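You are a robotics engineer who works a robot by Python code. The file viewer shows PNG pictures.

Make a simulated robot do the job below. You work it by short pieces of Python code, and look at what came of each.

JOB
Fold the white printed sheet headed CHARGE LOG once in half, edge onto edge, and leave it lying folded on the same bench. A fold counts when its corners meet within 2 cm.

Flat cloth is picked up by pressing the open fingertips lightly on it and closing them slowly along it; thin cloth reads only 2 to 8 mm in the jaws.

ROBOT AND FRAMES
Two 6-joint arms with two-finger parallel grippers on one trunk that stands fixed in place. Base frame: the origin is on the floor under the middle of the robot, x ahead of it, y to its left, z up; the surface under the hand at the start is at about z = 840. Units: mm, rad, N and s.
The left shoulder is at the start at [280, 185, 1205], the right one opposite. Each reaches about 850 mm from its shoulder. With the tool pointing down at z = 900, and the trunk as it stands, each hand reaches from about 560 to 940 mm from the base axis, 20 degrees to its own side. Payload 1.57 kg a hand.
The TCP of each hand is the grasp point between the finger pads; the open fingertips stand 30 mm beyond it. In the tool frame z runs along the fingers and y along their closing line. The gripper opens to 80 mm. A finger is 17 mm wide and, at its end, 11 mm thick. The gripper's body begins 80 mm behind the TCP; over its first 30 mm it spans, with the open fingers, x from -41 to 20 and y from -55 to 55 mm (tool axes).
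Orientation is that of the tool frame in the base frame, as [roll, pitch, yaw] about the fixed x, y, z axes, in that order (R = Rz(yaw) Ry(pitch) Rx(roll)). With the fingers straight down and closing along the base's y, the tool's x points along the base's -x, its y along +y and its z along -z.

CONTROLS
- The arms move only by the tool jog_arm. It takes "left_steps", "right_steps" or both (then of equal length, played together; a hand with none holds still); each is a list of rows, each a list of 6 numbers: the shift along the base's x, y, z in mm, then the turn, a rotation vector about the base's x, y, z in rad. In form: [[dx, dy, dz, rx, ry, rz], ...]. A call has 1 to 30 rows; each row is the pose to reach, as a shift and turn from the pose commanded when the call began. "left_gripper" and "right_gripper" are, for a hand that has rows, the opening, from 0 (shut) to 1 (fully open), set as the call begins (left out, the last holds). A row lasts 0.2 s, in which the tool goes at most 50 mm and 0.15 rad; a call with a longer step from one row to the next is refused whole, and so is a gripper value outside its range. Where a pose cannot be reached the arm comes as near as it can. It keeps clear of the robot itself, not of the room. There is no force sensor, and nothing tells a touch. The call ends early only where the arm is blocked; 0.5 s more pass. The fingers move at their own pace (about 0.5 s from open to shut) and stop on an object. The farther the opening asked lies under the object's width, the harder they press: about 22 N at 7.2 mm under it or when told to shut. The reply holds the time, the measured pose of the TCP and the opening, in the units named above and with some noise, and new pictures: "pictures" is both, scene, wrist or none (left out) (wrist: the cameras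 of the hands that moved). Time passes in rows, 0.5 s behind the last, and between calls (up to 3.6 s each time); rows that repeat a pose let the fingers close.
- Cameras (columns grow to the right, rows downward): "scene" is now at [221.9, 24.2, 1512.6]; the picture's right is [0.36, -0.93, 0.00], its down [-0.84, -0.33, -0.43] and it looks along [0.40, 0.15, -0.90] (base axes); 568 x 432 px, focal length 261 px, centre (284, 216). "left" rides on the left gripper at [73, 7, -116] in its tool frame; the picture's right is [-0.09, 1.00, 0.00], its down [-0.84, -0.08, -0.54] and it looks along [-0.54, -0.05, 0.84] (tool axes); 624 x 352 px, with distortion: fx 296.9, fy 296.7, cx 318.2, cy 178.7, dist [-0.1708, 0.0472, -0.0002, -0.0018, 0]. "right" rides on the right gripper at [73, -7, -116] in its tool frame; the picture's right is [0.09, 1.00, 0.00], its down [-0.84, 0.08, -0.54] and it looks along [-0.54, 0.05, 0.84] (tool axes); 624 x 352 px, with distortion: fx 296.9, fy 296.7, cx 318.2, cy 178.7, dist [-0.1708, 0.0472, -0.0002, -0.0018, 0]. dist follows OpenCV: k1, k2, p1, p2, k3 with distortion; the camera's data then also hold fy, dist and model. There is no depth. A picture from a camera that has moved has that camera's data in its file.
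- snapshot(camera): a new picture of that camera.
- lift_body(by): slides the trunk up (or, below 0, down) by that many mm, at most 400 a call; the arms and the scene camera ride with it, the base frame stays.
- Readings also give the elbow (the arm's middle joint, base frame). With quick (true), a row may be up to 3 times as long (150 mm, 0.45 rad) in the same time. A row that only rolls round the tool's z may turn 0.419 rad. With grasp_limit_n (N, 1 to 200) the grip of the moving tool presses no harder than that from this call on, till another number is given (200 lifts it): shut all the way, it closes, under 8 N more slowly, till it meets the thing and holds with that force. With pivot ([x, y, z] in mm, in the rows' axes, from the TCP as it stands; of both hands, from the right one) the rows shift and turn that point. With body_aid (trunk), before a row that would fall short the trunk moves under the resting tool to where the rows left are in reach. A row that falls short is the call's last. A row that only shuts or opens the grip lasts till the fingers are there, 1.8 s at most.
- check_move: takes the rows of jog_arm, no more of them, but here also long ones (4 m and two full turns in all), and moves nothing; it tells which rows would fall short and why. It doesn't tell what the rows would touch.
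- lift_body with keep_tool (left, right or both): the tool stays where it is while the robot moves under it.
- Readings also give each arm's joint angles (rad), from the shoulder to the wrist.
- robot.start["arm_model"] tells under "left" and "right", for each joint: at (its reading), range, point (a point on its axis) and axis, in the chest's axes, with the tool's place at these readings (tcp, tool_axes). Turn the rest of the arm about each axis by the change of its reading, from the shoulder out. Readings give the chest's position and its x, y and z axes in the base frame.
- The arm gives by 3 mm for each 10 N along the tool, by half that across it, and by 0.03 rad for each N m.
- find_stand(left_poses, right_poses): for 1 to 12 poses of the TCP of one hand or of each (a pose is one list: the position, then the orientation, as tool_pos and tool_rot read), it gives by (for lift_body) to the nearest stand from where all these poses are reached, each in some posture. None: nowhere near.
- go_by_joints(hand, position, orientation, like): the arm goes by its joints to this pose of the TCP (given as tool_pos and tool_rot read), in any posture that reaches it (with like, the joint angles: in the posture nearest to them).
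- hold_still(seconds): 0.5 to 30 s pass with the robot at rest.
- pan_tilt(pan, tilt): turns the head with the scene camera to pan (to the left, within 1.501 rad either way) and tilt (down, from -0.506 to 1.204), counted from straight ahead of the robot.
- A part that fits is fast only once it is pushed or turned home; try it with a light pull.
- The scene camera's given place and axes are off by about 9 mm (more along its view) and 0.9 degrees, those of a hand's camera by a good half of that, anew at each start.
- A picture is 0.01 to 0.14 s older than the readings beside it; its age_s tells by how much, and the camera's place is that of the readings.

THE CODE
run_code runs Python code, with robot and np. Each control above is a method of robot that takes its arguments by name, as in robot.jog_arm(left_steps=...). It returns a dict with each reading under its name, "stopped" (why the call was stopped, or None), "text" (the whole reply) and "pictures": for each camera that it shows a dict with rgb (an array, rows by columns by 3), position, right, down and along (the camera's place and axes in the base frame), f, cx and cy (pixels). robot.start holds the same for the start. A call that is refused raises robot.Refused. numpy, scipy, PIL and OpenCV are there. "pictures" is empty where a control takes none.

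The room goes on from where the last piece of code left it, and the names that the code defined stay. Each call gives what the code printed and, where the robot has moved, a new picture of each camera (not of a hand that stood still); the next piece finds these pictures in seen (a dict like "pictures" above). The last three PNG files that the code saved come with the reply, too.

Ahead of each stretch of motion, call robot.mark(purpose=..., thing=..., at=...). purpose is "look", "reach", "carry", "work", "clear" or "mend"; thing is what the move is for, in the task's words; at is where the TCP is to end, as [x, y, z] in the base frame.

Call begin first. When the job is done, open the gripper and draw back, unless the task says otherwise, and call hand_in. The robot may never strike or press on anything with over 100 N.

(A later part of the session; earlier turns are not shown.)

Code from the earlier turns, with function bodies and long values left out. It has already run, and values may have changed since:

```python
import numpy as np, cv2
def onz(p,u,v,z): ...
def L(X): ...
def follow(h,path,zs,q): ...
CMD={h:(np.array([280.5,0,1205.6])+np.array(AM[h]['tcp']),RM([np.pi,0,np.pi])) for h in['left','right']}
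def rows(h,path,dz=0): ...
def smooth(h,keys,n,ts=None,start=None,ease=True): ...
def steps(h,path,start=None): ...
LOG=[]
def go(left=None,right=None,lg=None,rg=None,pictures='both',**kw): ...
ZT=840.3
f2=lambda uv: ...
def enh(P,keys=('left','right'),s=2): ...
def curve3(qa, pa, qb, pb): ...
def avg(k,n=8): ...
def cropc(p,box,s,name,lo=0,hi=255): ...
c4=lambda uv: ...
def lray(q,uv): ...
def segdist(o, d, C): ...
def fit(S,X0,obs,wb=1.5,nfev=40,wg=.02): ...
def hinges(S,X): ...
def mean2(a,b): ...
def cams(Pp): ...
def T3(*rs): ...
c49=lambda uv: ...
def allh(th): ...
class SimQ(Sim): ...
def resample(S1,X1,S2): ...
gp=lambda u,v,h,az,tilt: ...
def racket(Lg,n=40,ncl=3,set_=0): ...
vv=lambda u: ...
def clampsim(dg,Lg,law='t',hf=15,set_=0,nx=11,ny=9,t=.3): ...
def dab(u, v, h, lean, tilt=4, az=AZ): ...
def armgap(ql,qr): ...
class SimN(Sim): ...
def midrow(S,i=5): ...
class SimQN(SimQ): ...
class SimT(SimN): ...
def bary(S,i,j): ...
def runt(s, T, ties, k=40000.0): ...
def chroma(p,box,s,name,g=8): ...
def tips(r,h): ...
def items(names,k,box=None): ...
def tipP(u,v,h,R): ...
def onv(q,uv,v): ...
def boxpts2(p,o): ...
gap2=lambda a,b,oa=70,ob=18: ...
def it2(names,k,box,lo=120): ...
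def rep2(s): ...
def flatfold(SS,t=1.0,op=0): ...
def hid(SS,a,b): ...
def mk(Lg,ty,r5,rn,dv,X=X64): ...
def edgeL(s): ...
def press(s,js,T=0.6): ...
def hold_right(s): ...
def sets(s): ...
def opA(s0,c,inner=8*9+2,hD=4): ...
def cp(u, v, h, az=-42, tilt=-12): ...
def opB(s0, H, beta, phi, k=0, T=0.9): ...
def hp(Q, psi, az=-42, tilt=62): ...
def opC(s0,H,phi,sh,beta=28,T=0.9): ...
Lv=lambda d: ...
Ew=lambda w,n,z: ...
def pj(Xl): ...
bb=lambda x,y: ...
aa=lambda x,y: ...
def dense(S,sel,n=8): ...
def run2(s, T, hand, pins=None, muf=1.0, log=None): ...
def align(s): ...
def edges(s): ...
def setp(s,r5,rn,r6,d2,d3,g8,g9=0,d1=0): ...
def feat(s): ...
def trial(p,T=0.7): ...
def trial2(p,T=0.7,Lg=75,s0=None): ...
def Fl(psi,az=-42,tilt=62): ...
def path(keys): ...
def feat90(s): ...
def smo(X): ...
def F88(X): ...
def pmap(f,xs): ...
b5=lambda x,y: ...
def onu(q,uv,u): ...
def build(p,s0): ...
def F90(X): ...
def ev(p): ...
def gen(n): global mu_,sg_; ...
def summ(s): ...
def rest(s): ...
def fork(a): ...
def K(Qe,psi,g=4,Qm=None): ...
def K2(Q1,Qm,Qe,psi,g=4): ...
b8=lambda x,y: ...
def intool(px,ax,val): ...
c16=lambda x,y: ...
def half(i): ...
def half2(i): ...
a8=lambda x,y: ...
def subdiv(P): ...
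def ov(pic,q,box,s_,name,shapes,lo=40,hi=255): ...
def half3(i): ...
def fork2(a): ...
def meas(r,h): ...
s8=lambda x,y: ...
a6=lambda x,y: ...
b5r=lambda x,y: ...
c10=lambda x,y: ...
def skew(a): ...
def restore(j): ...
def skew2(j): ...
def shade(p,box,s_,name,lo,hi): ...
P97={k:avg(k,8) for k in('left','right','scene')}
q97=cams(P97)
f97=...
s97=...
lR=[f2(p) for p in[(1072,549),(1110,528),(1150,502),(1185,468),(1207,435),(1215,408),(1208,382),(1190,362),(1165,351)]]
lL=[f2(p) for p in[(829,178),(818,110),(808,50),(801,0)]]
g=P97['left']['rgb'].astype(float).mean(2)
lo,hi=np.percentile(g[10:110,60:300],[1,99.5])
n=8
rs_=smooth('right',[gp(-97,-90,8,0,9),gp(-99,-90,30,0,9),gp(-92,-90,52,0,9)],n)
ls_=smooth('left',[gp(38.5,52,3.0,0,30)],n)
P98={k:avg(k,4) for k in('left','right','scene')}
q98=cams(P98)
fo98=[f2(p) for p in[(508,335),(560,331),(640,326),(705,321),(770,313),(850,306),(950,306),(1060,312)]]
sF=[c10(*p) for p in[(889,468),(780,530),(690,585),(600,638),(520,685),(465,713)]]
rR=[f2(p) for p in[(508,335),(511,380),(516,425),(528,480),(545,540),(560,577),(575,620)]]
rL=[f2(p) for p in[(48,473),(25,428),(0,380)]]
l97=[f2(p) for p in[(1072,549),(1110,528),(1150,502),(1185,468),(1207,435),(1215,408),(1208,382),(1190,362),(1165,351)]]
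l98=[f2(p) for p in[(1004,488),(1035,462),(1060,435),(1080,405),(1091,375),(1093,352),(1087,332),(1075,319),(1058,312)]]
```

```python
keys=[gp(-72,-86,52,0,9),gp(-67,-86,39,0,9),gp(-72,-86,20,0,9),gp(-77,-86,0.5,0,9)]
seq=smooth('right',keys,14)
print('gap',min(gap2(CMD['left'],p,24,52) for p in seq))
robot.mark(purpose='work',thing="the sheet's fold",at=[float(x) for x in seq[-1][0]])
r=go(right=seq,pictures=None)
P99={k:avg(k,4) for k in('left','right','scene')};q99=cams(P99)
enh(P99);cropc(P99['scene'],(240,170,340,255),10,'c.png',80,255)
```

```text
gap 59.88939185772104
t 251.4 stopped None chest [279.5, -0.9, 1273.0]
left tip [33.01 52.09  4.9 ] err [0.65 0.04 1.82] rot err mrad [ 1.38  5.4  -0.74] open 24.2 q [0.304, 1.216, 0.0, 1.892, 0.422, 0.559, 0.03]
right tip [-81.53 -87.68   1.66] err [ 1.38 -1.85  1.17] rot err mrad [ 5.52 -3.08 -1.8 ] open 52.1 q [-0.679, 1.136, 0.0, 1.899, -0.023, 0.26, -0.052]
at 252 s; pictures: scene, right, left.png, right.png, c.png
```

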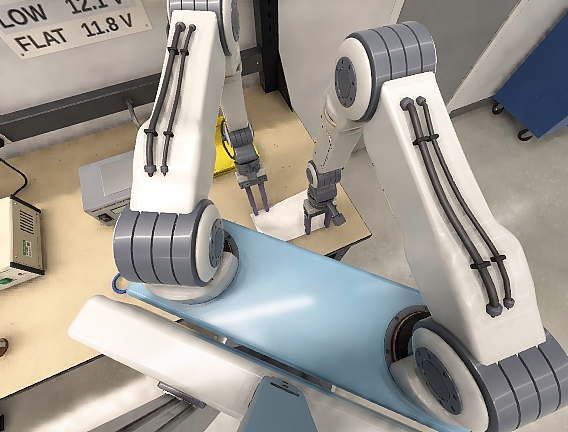

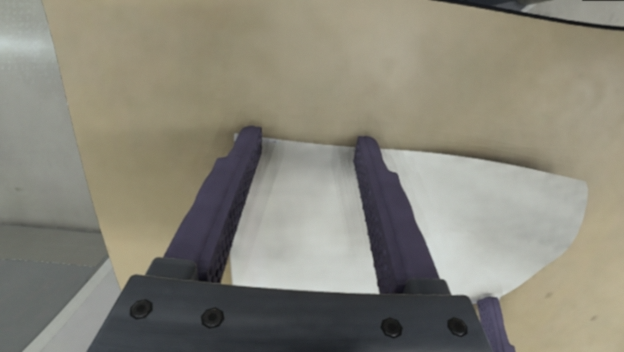

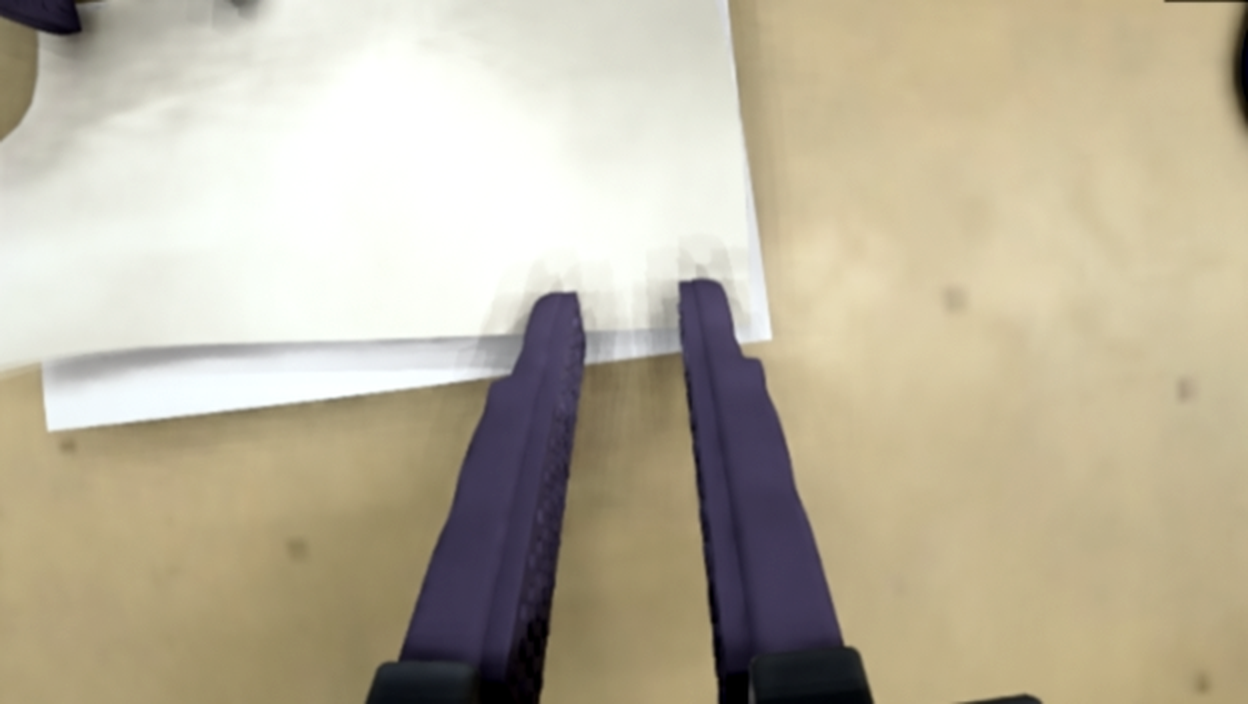

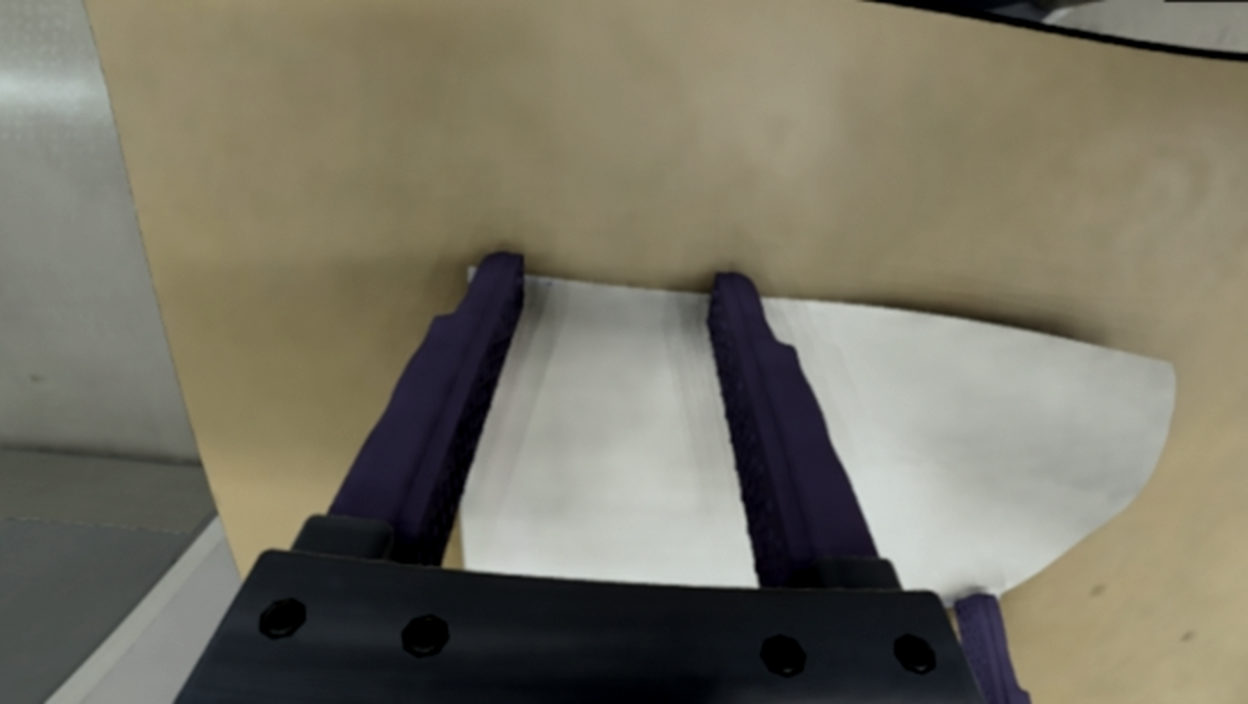

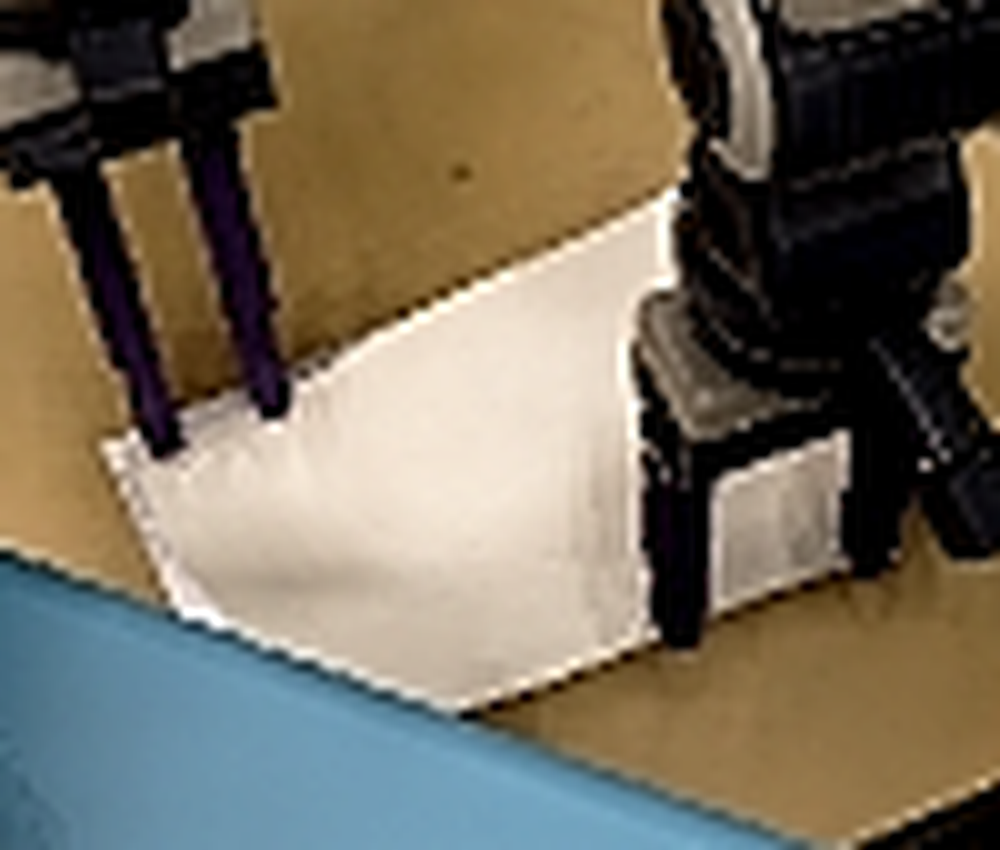

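```python
f99=[f2(p) for p in[(750,322),(680,328),(590,331),(520,334),(400,338),(280,341),(160,348),(80,356),(40,362),(0,372)]]
s99=[c10(*p) for p in[(125,470),(200,440),(300,385),(360,350),(420,318),(500,278),(580,240),(665,197),(700,180)]]
for a,e in curve3(q99[0],f99,q99[2],s99): print('far',np.round(a,1),round(e,1))
print('B',np.round(L(onz(q99[0],*f2((48,432)),ZT+2)),1),'A',np.round(L(onz(q99[0],*f2((772,340)),ZT+1)),1))
print('D',[np.round(L(onz(q99[0],*f2((752,322)),ZT+h)),1) for h in(2,10)])
rL=[f2(p) for p in[(39,38),(37,80),(30,108),(15,128),(0,141)]]
rR=[f2(p) for p in[(468,268),(468,350),(464,440),(460,510),(463,568),(466,620)]]
for a,e in curve3(q99[0],rL,q99[1],rR): print('right',np.round(a,1),round(e,1))
cropc(P99['left'],(0,0,130,230),4,'a.png',80,255);cropc(P99['left'],(320,80,420,190),8,'b.png',150,255)
```

```text
far [ 37.4  83.1 -13.4] 0.3
far [ 37.5  63.1 -11.9] 0.0
far [36.  38.7 -1.2] 0.1
far [35.2 21.8  7.3] 0.1
far [33.6 -4.4 21.8] 0.1
far [ 31.7 -28.9  33.5] 0.1
far [ 30.6 -54.3  42.7] 0.0
far [ 30.6 -72.1  47.5] 0.1
far [ 31.1 -81.8  49. ] 0.0
far [ 32.3 -91.8  49.7] 0.1
B [  51.5 -143.7    2. ] A [42.7 86.8  1. ]
D [array([37.5, 81.7,  2. ]), array([37.5, 80.6, 10. ])]
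right [ -76.2 -132.7   -0.6] 0.0
right [ -61.7 -132.5    1.6] 0.1
right [ -51.5 -132.2    4.8] 0.1
right [ -43.2 -131.7    9.8] 0.1
right [ -37.4 -131.    14.6] 0.0
at 252 s; pictures: a.png, b.png
```

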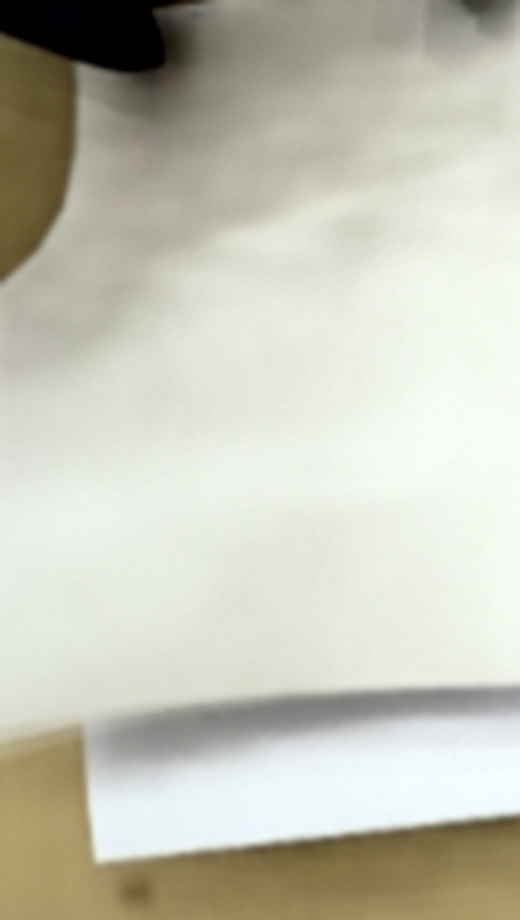

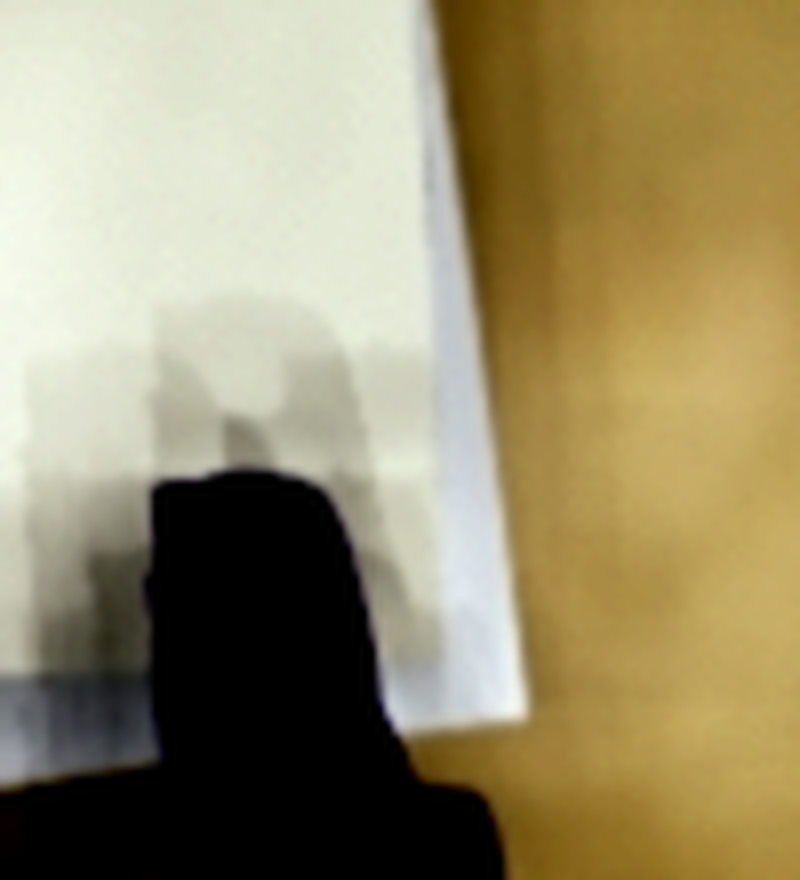

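```python
keys=[gp(46,52,14,0,30),gp(52,45,45,0,27),gp(40,30,80,0,22)]
seq=smooth('left',keys,9)
print('gap',min(gap2(p,CMD['right'],52,52) for p in seq))
robot.mark(purpose='clear',thing="the sheet's bottom layer",at=[float(x) for x in seq[-1][0]])
r=go(left=seq,pictures=None)
P100={k:avg(k,5) for k in('left','right','scene')};q100=cams(P100)
enh(P100);cropc(P100['scene'],(240,170,340,255),10,'c.png',80,255);print(L(q100[0]['position']))
```

```text
gap 58.64279604687537
t 254.4 stopped None chest [279.7, -0.7, 1272.8]
left tip [33.96 30.28 79.63] err [ 0.07  0.16 -0.42] rot err mrad [4.25 4.03 0.33] open 23.5 q [0.206, 0.93, 0.0, 2.112, 0.435, 0.475, 0.122]
right tip [-81.6  -87.61   1.56] err [ 1.31 -1.78  1.07] rot err mrad [ 5.52 -3.08 -1.8 ] open 52.1 q [-0.679, 1.136, 0.0, 1.901, -0.028, 0.258, -0.047]
[ 17.89  38.46 231.11]
at 254 s; pictures: scene, left, left.png, right.png, c.png
```

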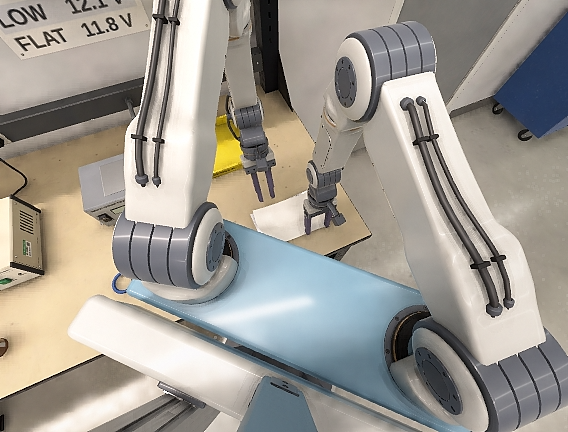

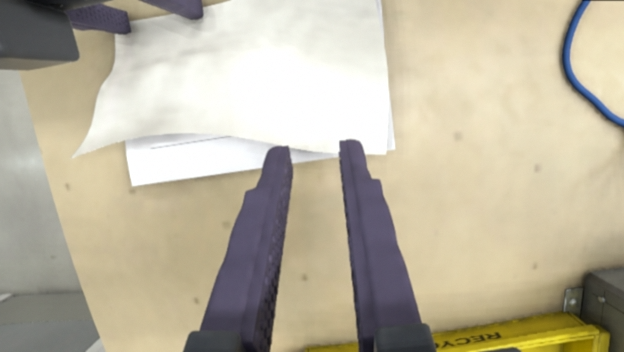

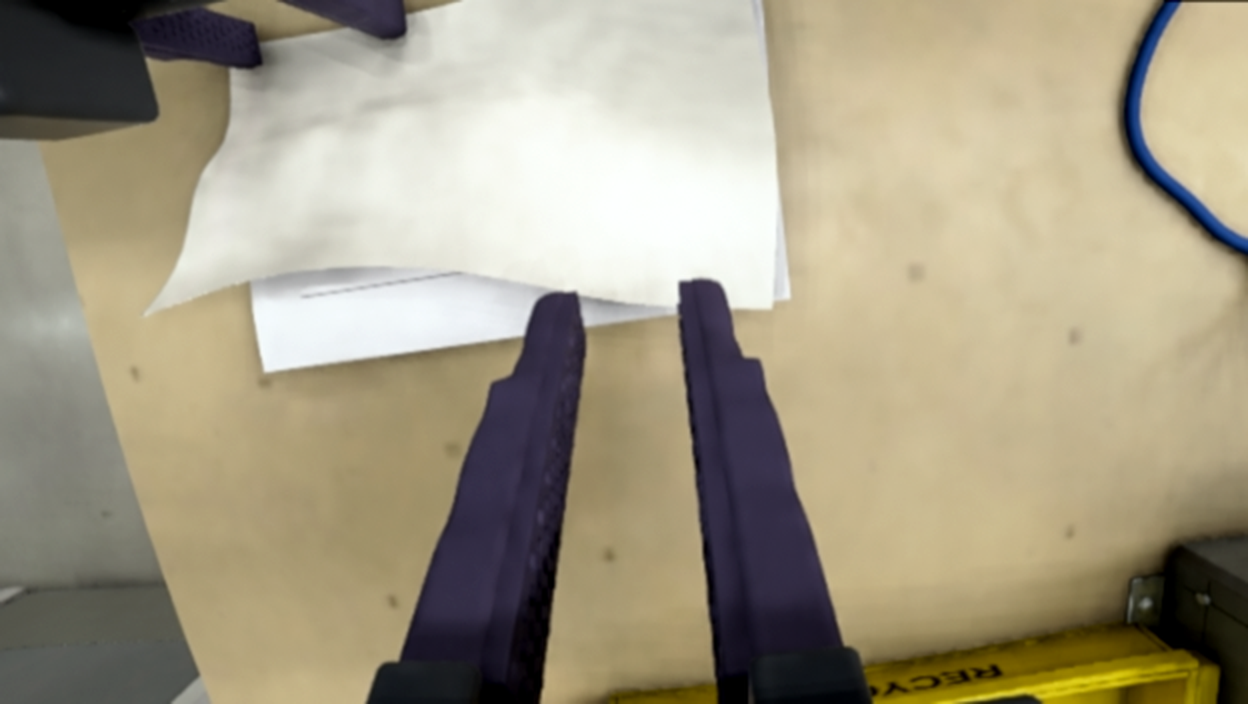

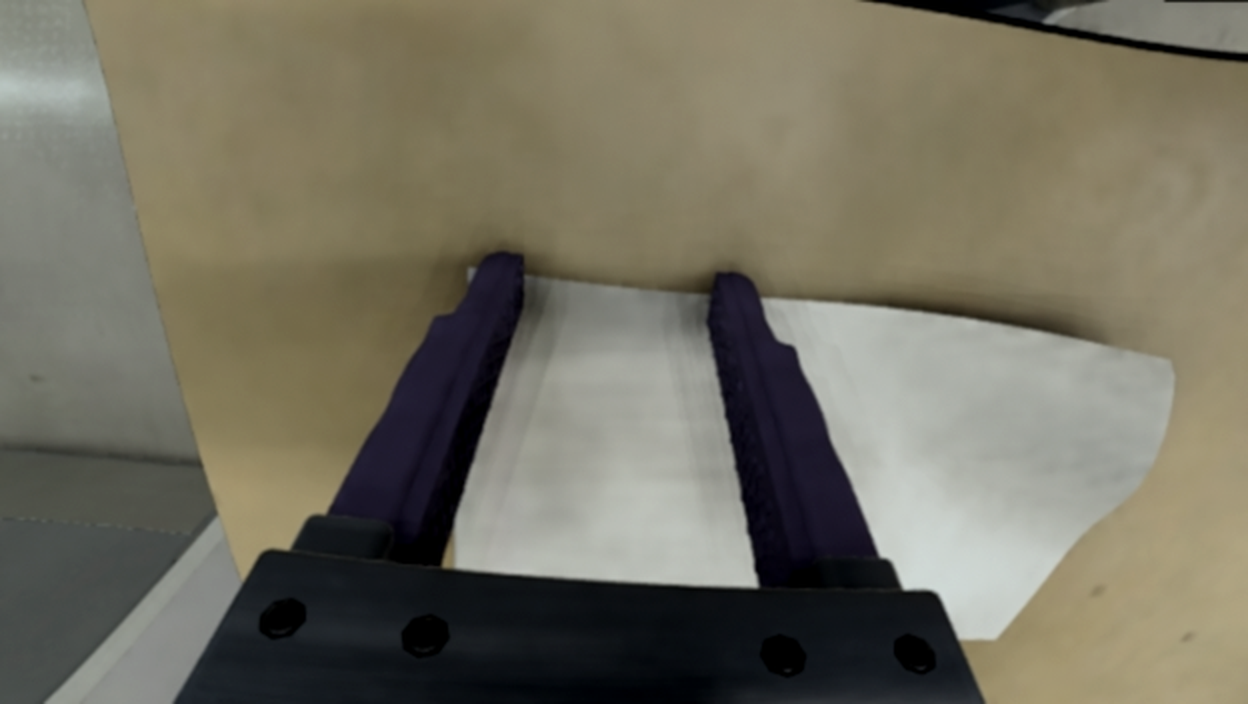

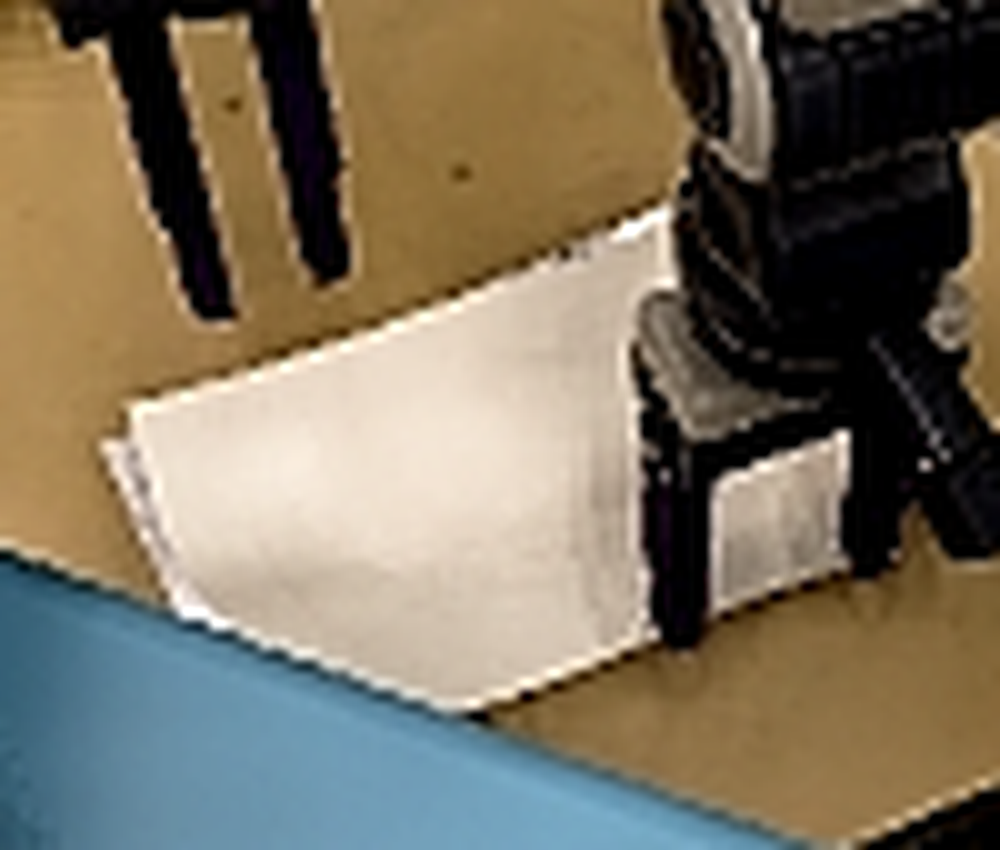

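```python
print('D',T3((q100[0],f2((773,309))),(q100[1],f2((997,639))),(q100[2],c10(127,405))))
print('A',T3((q100[0],f2((791,298))),(q100[2],c10(103,442))),np.round(L(onz(q100[0],*f2((791,298)),ZT+1)),1))
print('B',np.round(L(onz(q100[0],*f2((264,373)),ZT+1)),1))
f100=[f2(p) for p in[(773,309),(680,308),(600,299),(540,287),(460,272),(400,267),(330,269),(260,279),(200,296),(145,316)]]
s100=[c10(*p) for p in[(127,405),(200,385),(300,357),(400,322),(480,290),(560,262),(620,240),(665,215),(720,190),(780,160)]]
for a,e in curve3(q100[0],f100,q100[2],s100): print('far',np.round(a,1),round(e,1))
rL=[f2(p) for p in[(230,68),(230,115),(222,143),(205,170),(194,200),(187,238),(175,268),(160,293),(145,316)]]
for v in(-132,): print([onv(q100[0],p,v).tolist() for p in rL])
rR=[f2(p) for p in[(468,268),(466,350),(460,440),(455,520),(455,568),(455,640)]]
for a,e in curve3(q100[0],rL[:6],q100[1],rR): print('right',np.round(a,1),round(e,1))
lL=[f2(p) for p in[(773,309),(776,250),(778,190),(773,120),(765,60),(753,0)]]
lR=[f2(p) for p in[(997,639),(1040,585),(1085,532),(1125,502),(1150,470),(1168,425),(1175,385),(1170,359)]]
for a,e in curve3(q100[0],lL,q100[1],lR): print('left',np.round(a,1),round(e,1))
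g=P100['left']['rgb'].astype(float).mean(2);lo,hi=np.percentile(g[50:125,130:370],[1,99.5]);shade(P100['left'],(60,0,420,200),3,'a.png',lo-10,hi)
```

```text
D (array([45. , 76.4, 17.5]), [0.6, 1.8, 1.4])
A (array([43.1, 87.2, -0.1]), [0.4, 0.4]) [43.2 87.3  1. ]
B [  53.7 -137.4    1. ]
far [44.8 77.  15.4] 0.4
far [41.6 43.4 16.1] 0.1
far [34.9 16.1 26.1] 0.2
far [27.9 -1.6 40. ] 0.0
far [ 20.1 -21.8  57.1] 0.1
far [ 16.5 -36.8  65.1] 0.0
far [ 14.6 -56.8  69. ] 0.0
far [ 14.7 -79.   71.2] 0.0
far [  17.2 -100.5   72.1] 0.0
far [  21.1 -124.8   70. ] 0.0
[[-76.0, -132.0, -1.4], [-55.6, -132.0, 2.6], [-42.9, -132.0, 9.9], [-30.8, -132.0, 22.0], [-18.7, -132.0, 30.5], [-4.5, -132.0, 37.3], [6.1, -132.0, 45.7], [14.2, -132.0, 54.6], [21.2, -132.0, 62.9]]
right [ -76.7 -133.3   -3.1] 0.0
right [ -56.3 -133.5    0.4] 0.1
right [ -43.3 -132.9    8.6] 0.1
right [ -30.4 -130.9   23.3] 0.0
right [ -18.3 -130.3   32.5] 0.0
right [  -4.2 -129.4   40.2] 0.1
left [44.9 77.  17.2] 0.1
left [23.8 79.2 18.6] 0.1
left [ 3.1 80.9 21.1] 0.1
left [-19.9  79.9  27.1] 0.1
left [-37.7  77.4  35.6] 0.0
left [-55.8  74.7  39.4] 0.0
at 254 s; pictures: a.png
```

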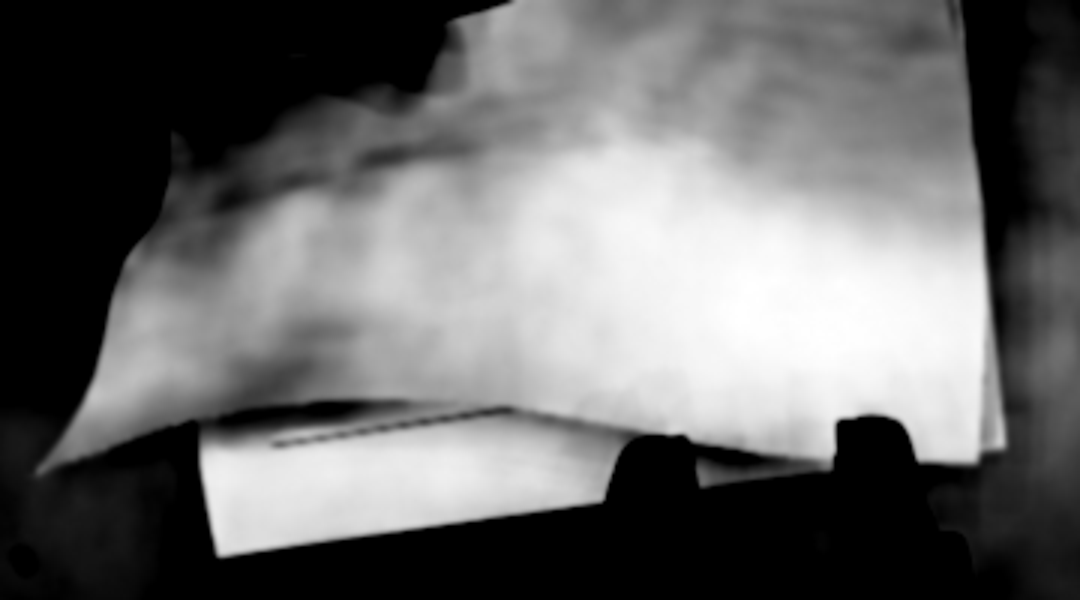

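```python
for r in LOG:
    if 185<r['time']<224:
        o=[]
        for h in('left','right'):
            T,R=meas(r,h);z=Lv(R[:,2]);y=Lv(R[:,1]);o+=[np.round(L(T+30*R[:,2])).astype(int).tolist(),np.round(z,2).tolist(),np.round(y,1).tolist(),r[h+'_opening']]
        print(round(r['time']),*o)
for v in(74,78,82): print(onv(q100[1],f2((1170,359)),v))
sF=[c10(*p) for p in[(845,565),(710,612),(640,640),(560,675),(470,710)]]
fo=[f2(p) for p in[(468,268),(620,287),(760,297),(860,303),(960,316),(1060,335),(1170,359)]]
for a,e in curve3(q100[2],sF,q100[1],fo): print('fold',np.round(a,1),round(e,1))
```

```text
185 [-2, 22, 52] [-0.64, -0.05, -0.76] [-0.1, 1.0, -0.0] 70.0 [-36, -161, 21] [-0.01, 0.87, -0.5] [1.0, 0.0, -0.0] 17.8
189 [2, 22, 9] [-0.64, -0.05, -0.77] [-0.1, 1.0, -0.0] 70.0 [-36, -121, 8] [-0.0, 0.87, -0.49] [1.0, 0.0, 0.0] 17.8
191 [18, 21, 7] [-0.64, -0.08, -0.76] [-0.1, 1.0, -0.0] 70.0 [-36, -121, 8] [-0.0, 0.87, -0.49] [1.0, 0.0, 0.0] 17.8
194 [0, -34, 44] [-0.64, 0.07, -0.77] [0.1, 1.0, 0.0] 70.0 [-36, -121, 8] [-0.0, 0.87, -0.49] [1.0, 0.0, 0.0] 17.8
198 [11, -39, 11] [-0.64, -0.01, -0.76] [-0.0, 1.0, 0.0] 70.0 [-36, -121, 8] [-0.0, 0.87, -0.49] [1.0, 0.0, 0.0] 17.8
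200 [20, -42, 9] [-0.64, 0.05, -0.76] [0.1, 1.0, 0.0] 70.0 [-36, -121, 8] [-0.0, 0.87, -0.49] [1.0, 0.0, 0.0] 17.8
202 [20, -42, 9] [-0.64, 0.05, -0.76] [0.1, 1.0, 0.0] 70.0 [-36, -162, 26] [-0.0, 0.87, -0.5] [1.0, 0.0, -0.0] 17.8
206 [20, -42, 9] [-0.64, 0.05, -0.76] [0.1, 1.0, 0.0] 70.0 [-69, -90, 61] [-0.16, 0.0, -0.99] [0.0, 1.0, 0.0] 52.0
210 [27, -19, 61] [-0.67, 0.04, -0.74] [0.1, 1.0, 0.0] 70.0 [-91, -90, 2] [-0.15, 0.0, -0.99] [0.0, 1.0, 0.0] 52.0
214 [-91, 42, 8] [-0.77, -0.04, -0.64] [-0.1, 1.0, 0.0] 43.8 [-91, -90, 2] [-0.15, 0.0, -0.99] [0.0, 1.0, 0.0] 52.0
215 [-91, 42, 11] [-0.77, -0.04, -0.64] [-0.0, 1.0, 0.0] 43.8 [-91, -90, 2] [-0.15, -0.0, -0.99] [-0.0, 1.0, -0.0] 52.0
217 [-84, 49, 43] [-0.76, -0.07, -0.64] [-0.1, 1.0, 0.0] 43.8 [-91, -90, 2] [-0.15, 0.0, -0.99] [0.0, 1.0, 0.0] 52.0
220 [14, 60, 50] [-0.27, 0.25, -0.93] [0.7, 0.7, -0.0] 79.8 [-91, -90, 2] [-0.15, 0.0, -0.99] [0.0, 1.0, 0.0] 52.0
[-84.4  74.   29.8]
[-83.2  78.   26.6]
[-82.1  82.   23.4]
fold [ -60.3 -135.   -69.8] 0.0
fold [ -46.4  -95.3 -108. ] 0.0
fold [ -20.8  -86.5 -188.4] 0.0
fold [  41.9  -91.  -388.8] 0.0
fold [  73.1  -60.8 -487. ] 0.0
at 254 s; pictures: none, as the robot has not moved
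```

```python
qr=LOG[-1]['right_joint angles']
for tl,hc in((30,4.9),(40,6.6),(50,8.2)):
    keys=[gp(-30,40,72,0,(22+tl)/2),gp(-73,44,46+hc,0,tl),gp(-77,44,22+hc,0,tl),gp(-81,44,hc-1.5,0,tl)]
    seq=smooth('left',keys,18)
    print(tl,'gap',round(min(gap2(p,CMD['right'],44,52) for p in seq)),np.round(steps('left',seq),2),robot.check_move(left_steps=rows('left',seq))['text'][:200])
    try:
        Q=follow('left',LOG[-1]['left_joint angles'],seq);print(np.round(Q[-1],2),min(armgap(q,qr) for q in Q))
    except Exception as e: print(e)
```

```text
30 gap 18 [11.87  0.02] every row is in reach
follow() missing 1 required positional argument: 'q'
40 gap 19 [14.24  0.04] every row is in reach
follow() missing 1 required positional argument: 'q'
50 gap 23 [14.68  0.06] every row is in reach
follow() missing 1 required positional argument: 'q'
at 254 s; pictures: scene
```

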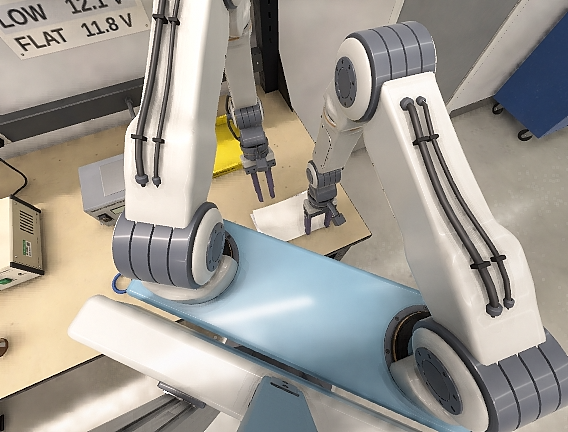

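```python
for tl,hc,az in((40,6.6,6),(50,8.2,6)):
    keys=[gp(-25,44,76,az/2,(22+tl)/2),gp(-73,48,44+hc,az,tl),gp(-77,48,22+hc,az,tl),gp(-81,48,hc-1.3,az,tl)]
    seq=smooth('left',keys,16)
    Q=follow('left',seq,1274.5,np.array(LOG[-1]['left_joint angles']))
    print(tl,'gap',round(min(gap2(p,CMD['right'],40,52) for p in seq)),np.round(steps('left',seq),2),robot.check_move(left_steps=rows('left',seq))['text'][:200],np.round(Q[-1][0],2),round(min(armgap(q[0],qr) for q in Q)))
```

```text
40 gap 29 [14.84  0.04] every row is in reach [ 0.22  1.29  0.    2.12  0.92  0.51 -0.33] 173
50 gap 35 [17.5   0.06] every row is in reach [ 0.28  1.37  0.    1.96  0.69  0.72 -0.16] 185
at 254 s; pictures: scene
```

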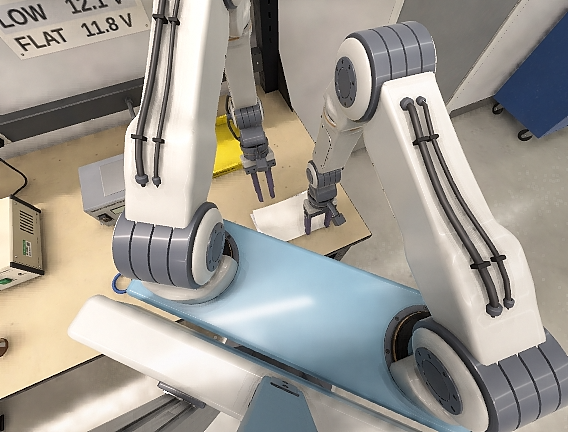

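```python
tl,hc,az=40,6.6,6
keys=[gp(-25,44,76,az/2,31),gp(-73,48,45+hc,az,tl)]
robot.mark(purpose='work',thing="the sheet's fold",at=[float(x) for x in gp(-81,48,hc,az,tl)[0]])
r=go(left=smooth('left',keys,8),lg=40/80,pictures=None)
P101={k:avg(k,4) for k in('left','right','scene')};q101=cams(P101)
enh(P101);print(L(q101[0]['position']))
```

```text
t 256.4 stopped None chest [279.7, -0.8, 1272.8]
left tip [-80.35  47.95  50.26] err [-1.43  0.37 -1.28] rot err mrad [ 7.65 -2.33 -1.81] open 39.6 q [0.225, 1.14, 0.0, 2.204, 0.813, 0.543, -0.22]
right tip [-81.6  -87.61   1.56] err [ 1.31 -1.78  1.07] rot err mrad [ 5.52 -3.08 -1.8 ] open 52.1 q [-0.679, 1.136, 0.0, 1.901, -0.028, 0.257, -0.047]
[-50.78  60.03 200.95]
at 257 s; pictures: scene, left, left.png, right.png
```

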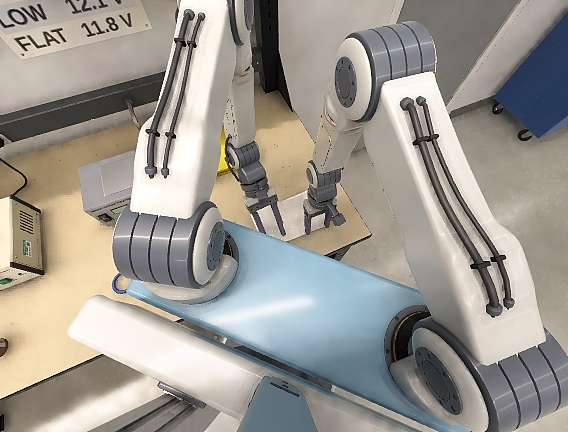

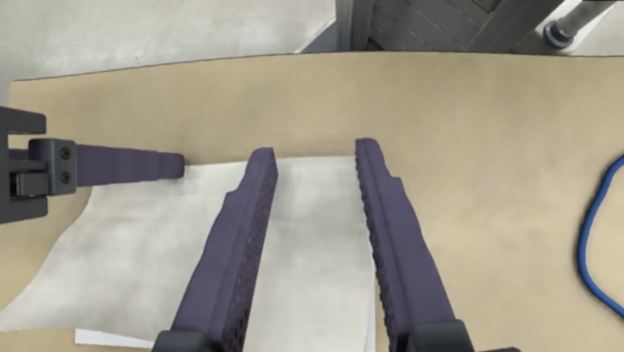

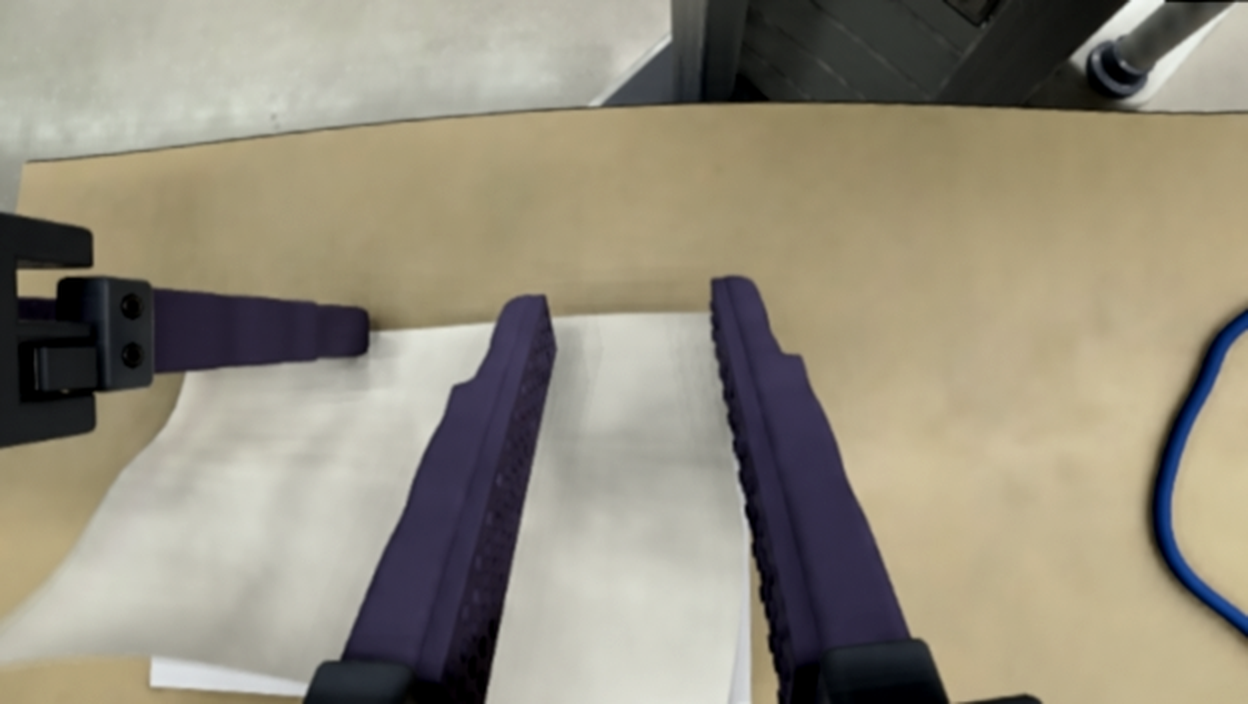

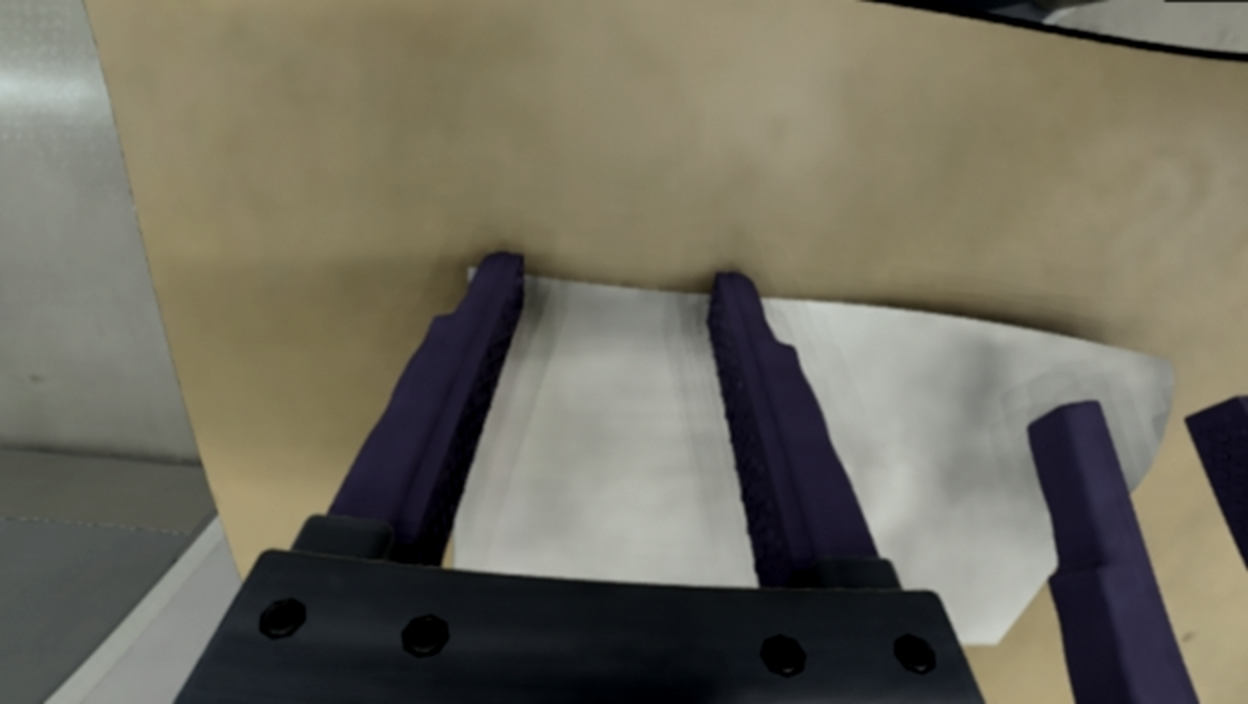

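```python
foL=[f2(p) for p in[(372,331),(430,327),(490,322),(555,316),(620,313),(708,313)]]
for a,e in curve3(q101[0],foL,q101[1],fo): print('fold',np.round(a,1),round(e,1))
r101=[f2(p) for p in[(186,373),(177,405),(160,435),(125,470),(100,505),(70,555),(35,598),(0,630),(-25,660)]]
for a,e in curve3(q100[0],rL,q101[0],r101): print('right',np.round(a,1),round(e,1))
print('B',T3((q101[0],f2((150,687))),(q100[0],f2((264,373)))))
```

```text
fold [-81.7 -49.1   3.6] 0.0
fold [-83.1 -26.1   5.1] 0.0
fold [-84.2  -3.2   8.6] 0.1
fold [-85.2  20.7  16. ] 0.0
fold [-85.2  42.2  21.9] 0.0
fold [-84.3  68.9  27.5] 0.1
right [-20.7 -31.8 133.5] 1.1
right [ -54.7 -129.9    5.4] 0.0
right [ -45.6 -139.5    0.3] 0.0
right [ -58.7 -229.8  -97.9] 0.0
right [ -57.8 -314.2 -184. ] 0.0
right [ -30.7 -328.9 -185.5] 0.8
right [ -20.5 -511.9 -366.3] 0.9
right [   3.9 -615.8 -446.1] 0.0
right [  21.7 -158.3   36.9] 0.0
B (array([  51.7, -127.7,   13.8]), [0.0, 0.0])
at 257 s; pictures: none, as the robot has not moved
```

```python
keys=[gp(-75,48,24+hc,az,tl),gp(-80,48,hc-1.0,az,tl)]
r=go(left=smooth('left',keys,10),pictures=None)
P102={k:avg(k,4) for k in('left','right','scene')};q102=cams(P102)
enh(P102);cropc(P102['scene'],(240,170,340,255),10,'c.png',80,255)
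```

```text
t 259.5 stopped None chest [279.5, -0.7, 1273.0]
left tip [-88.    47.14   6.9 ] err [-2.05 -0.3   1.32] rot err mrad [ 1.33 -1.   -1.68] open 39.6 q [0.215, 1.286, 0.0, 2.115, 0.906, 0.51, -0.319]
right tip [-81.6  -87.65   1.56] err [ 1.31 -1.78  1.07] rot err mrad [ 4.54 -3.08  0.35] open 52.1 q [-0.681, 1.138, 0.0, 1.901, -0.03, 0.258, -0.045]
at 260 s; pictures: scene, left, left.png, right.png, c.png
```

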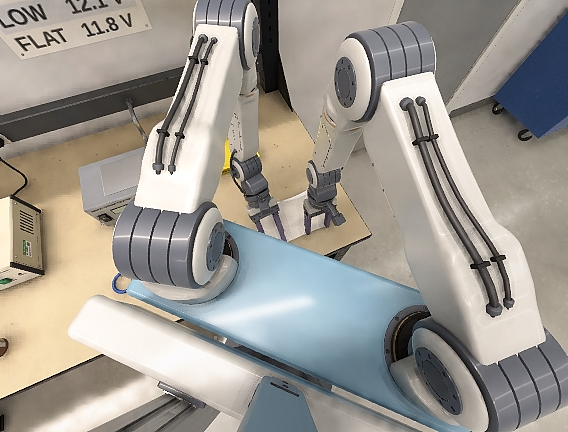

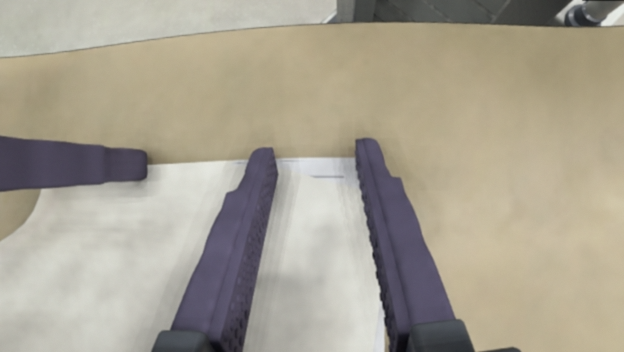

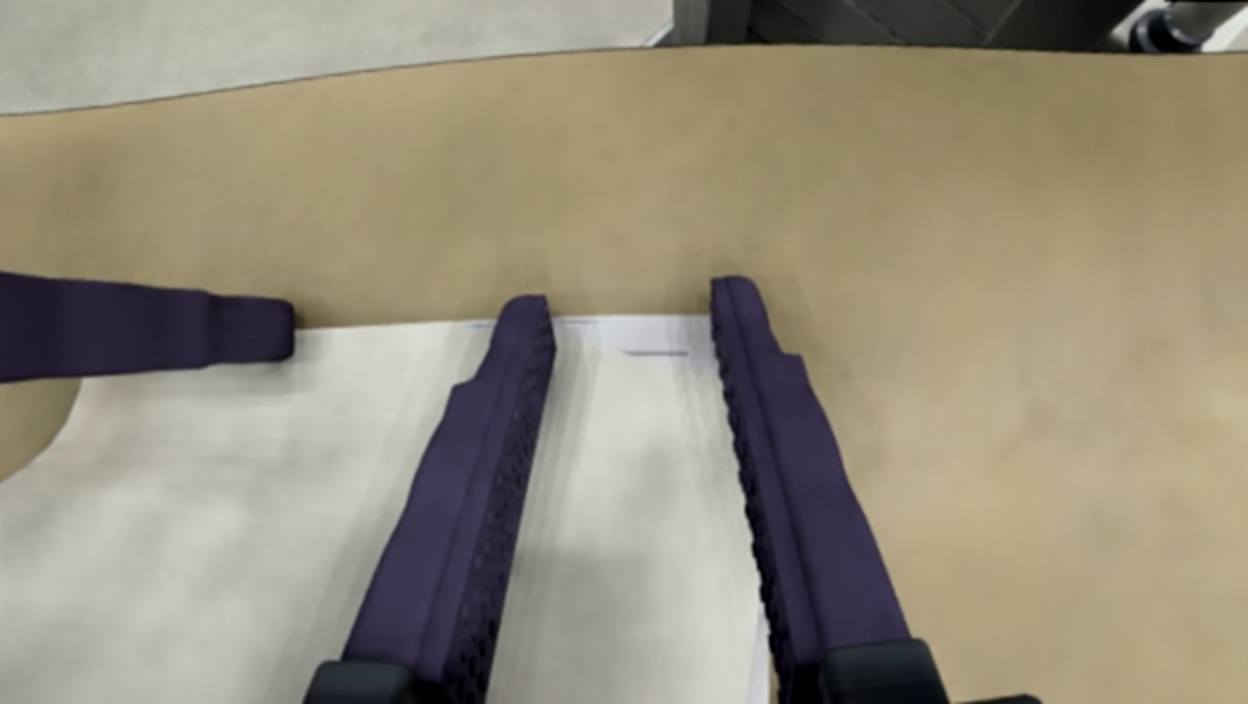

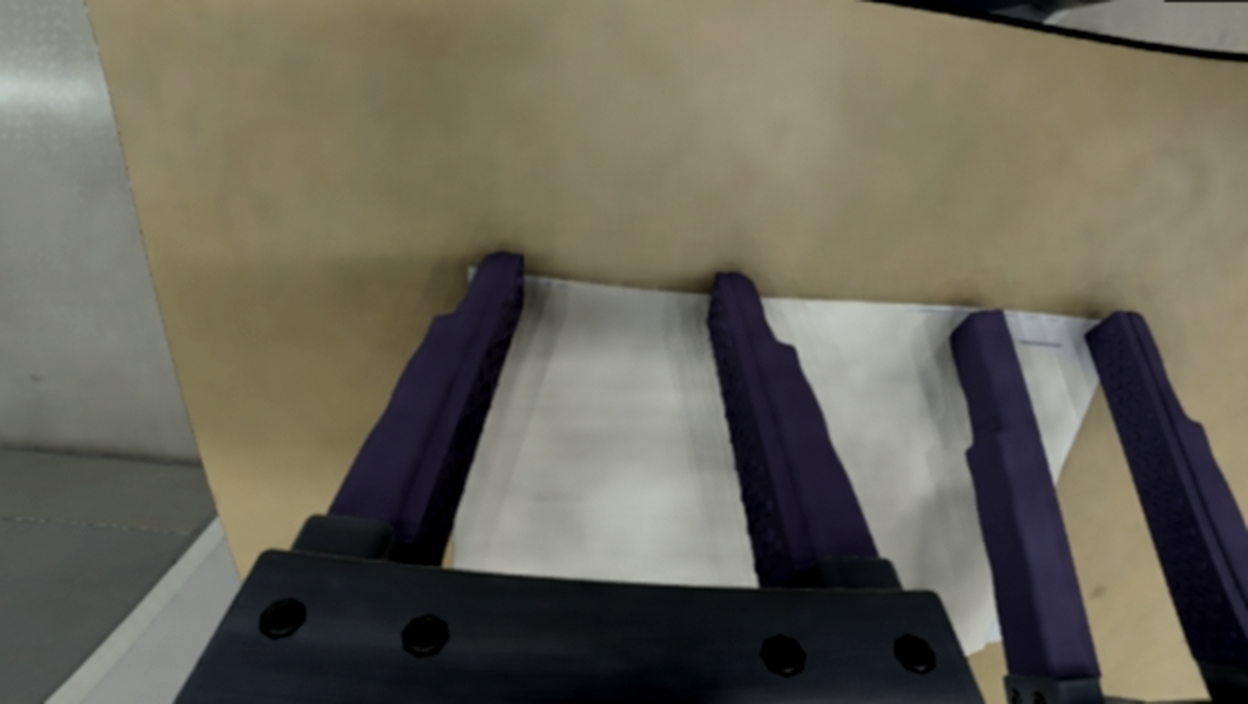

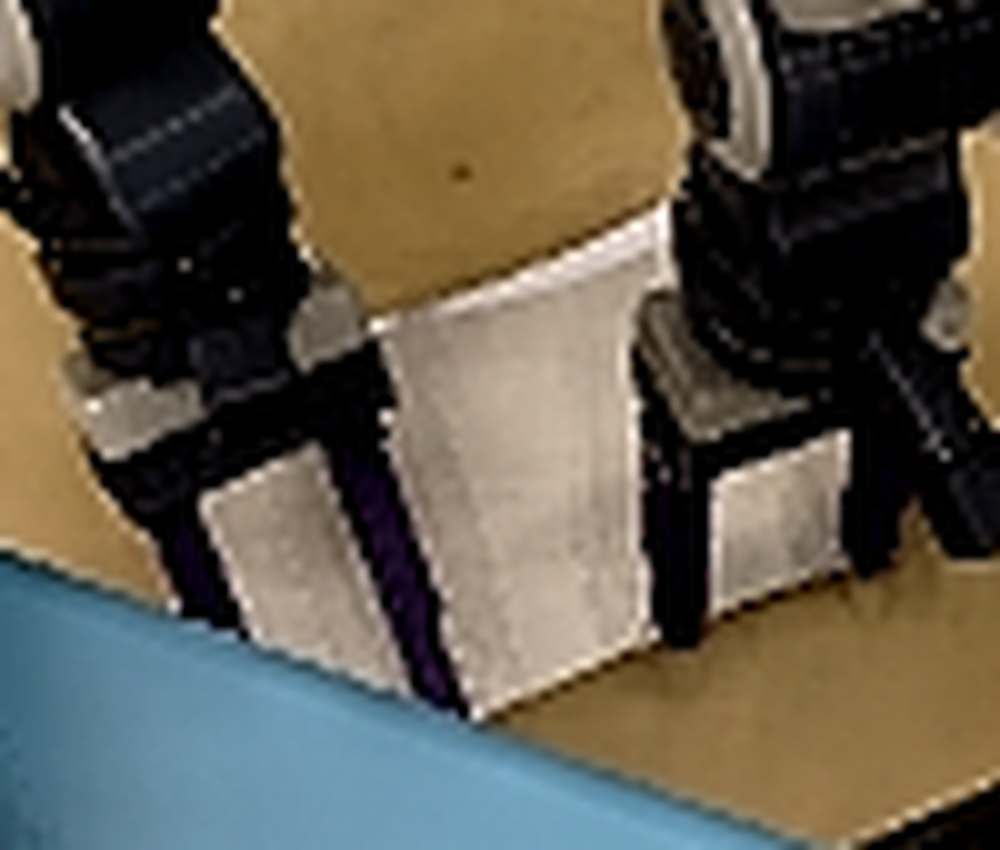

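```python
n=14
ls_=smooth('left',[gp(-81,48,22+hc,az,tl),gp(-76,48,55+hc,az,tl),gp(-20,45,95,0,30)],n,ts=[0,.35,.62,1])
rs_=smooth('right',[gp(-79,-86,22,0,9),gp(-84,-90,50,0,9),gp(-90,-105,75,0,9)],n,ts=[0,.35,.62,1])
print('gap',min(gap2(a,b,40,52) for a,b in zip(ls_,rs_)),steps('left',ls_))
robot.mark(purpose='clear',thing="the folded sheet",at=[float(x) for x in ls_[-1][0]])
r=go(left=ls_,right=rs_,pictures=None)
P103={k:avg(k,5) for k in('left','right','scene')};q103=cams(P103)
enh(P103);cropc(P103['scene'],(240,170,340,255),10,'c.png',80,255)
```

```text
gap 29.215337089428683 (np.float64(12.935968826218204), 0.04708432774146383)
t 263.4 stopped None chest [279.8, -0.8, 1272.8]
left tip [-25.3   45.91  94.58] err [ 0.63  0.79 -0.38] rot err mrad [ 5.72 -2.58  1.77] open 39.6 q [0.202, 0.913, 0.0, 2.234, 0.545, 0.518, 0.009]
right tip [ -94.64 -105.54   74.56] err [ 1.3  -0.74 -0.43] rot err mrad [ 6.51 -2.08 -0.96] open 52.1 q [-0.627, 0.913, 0.0, 2.056, -0.04, 0.33, -0.089]
at 264 s; pictures: scene, right, left, left.png, right.png, c.png
```

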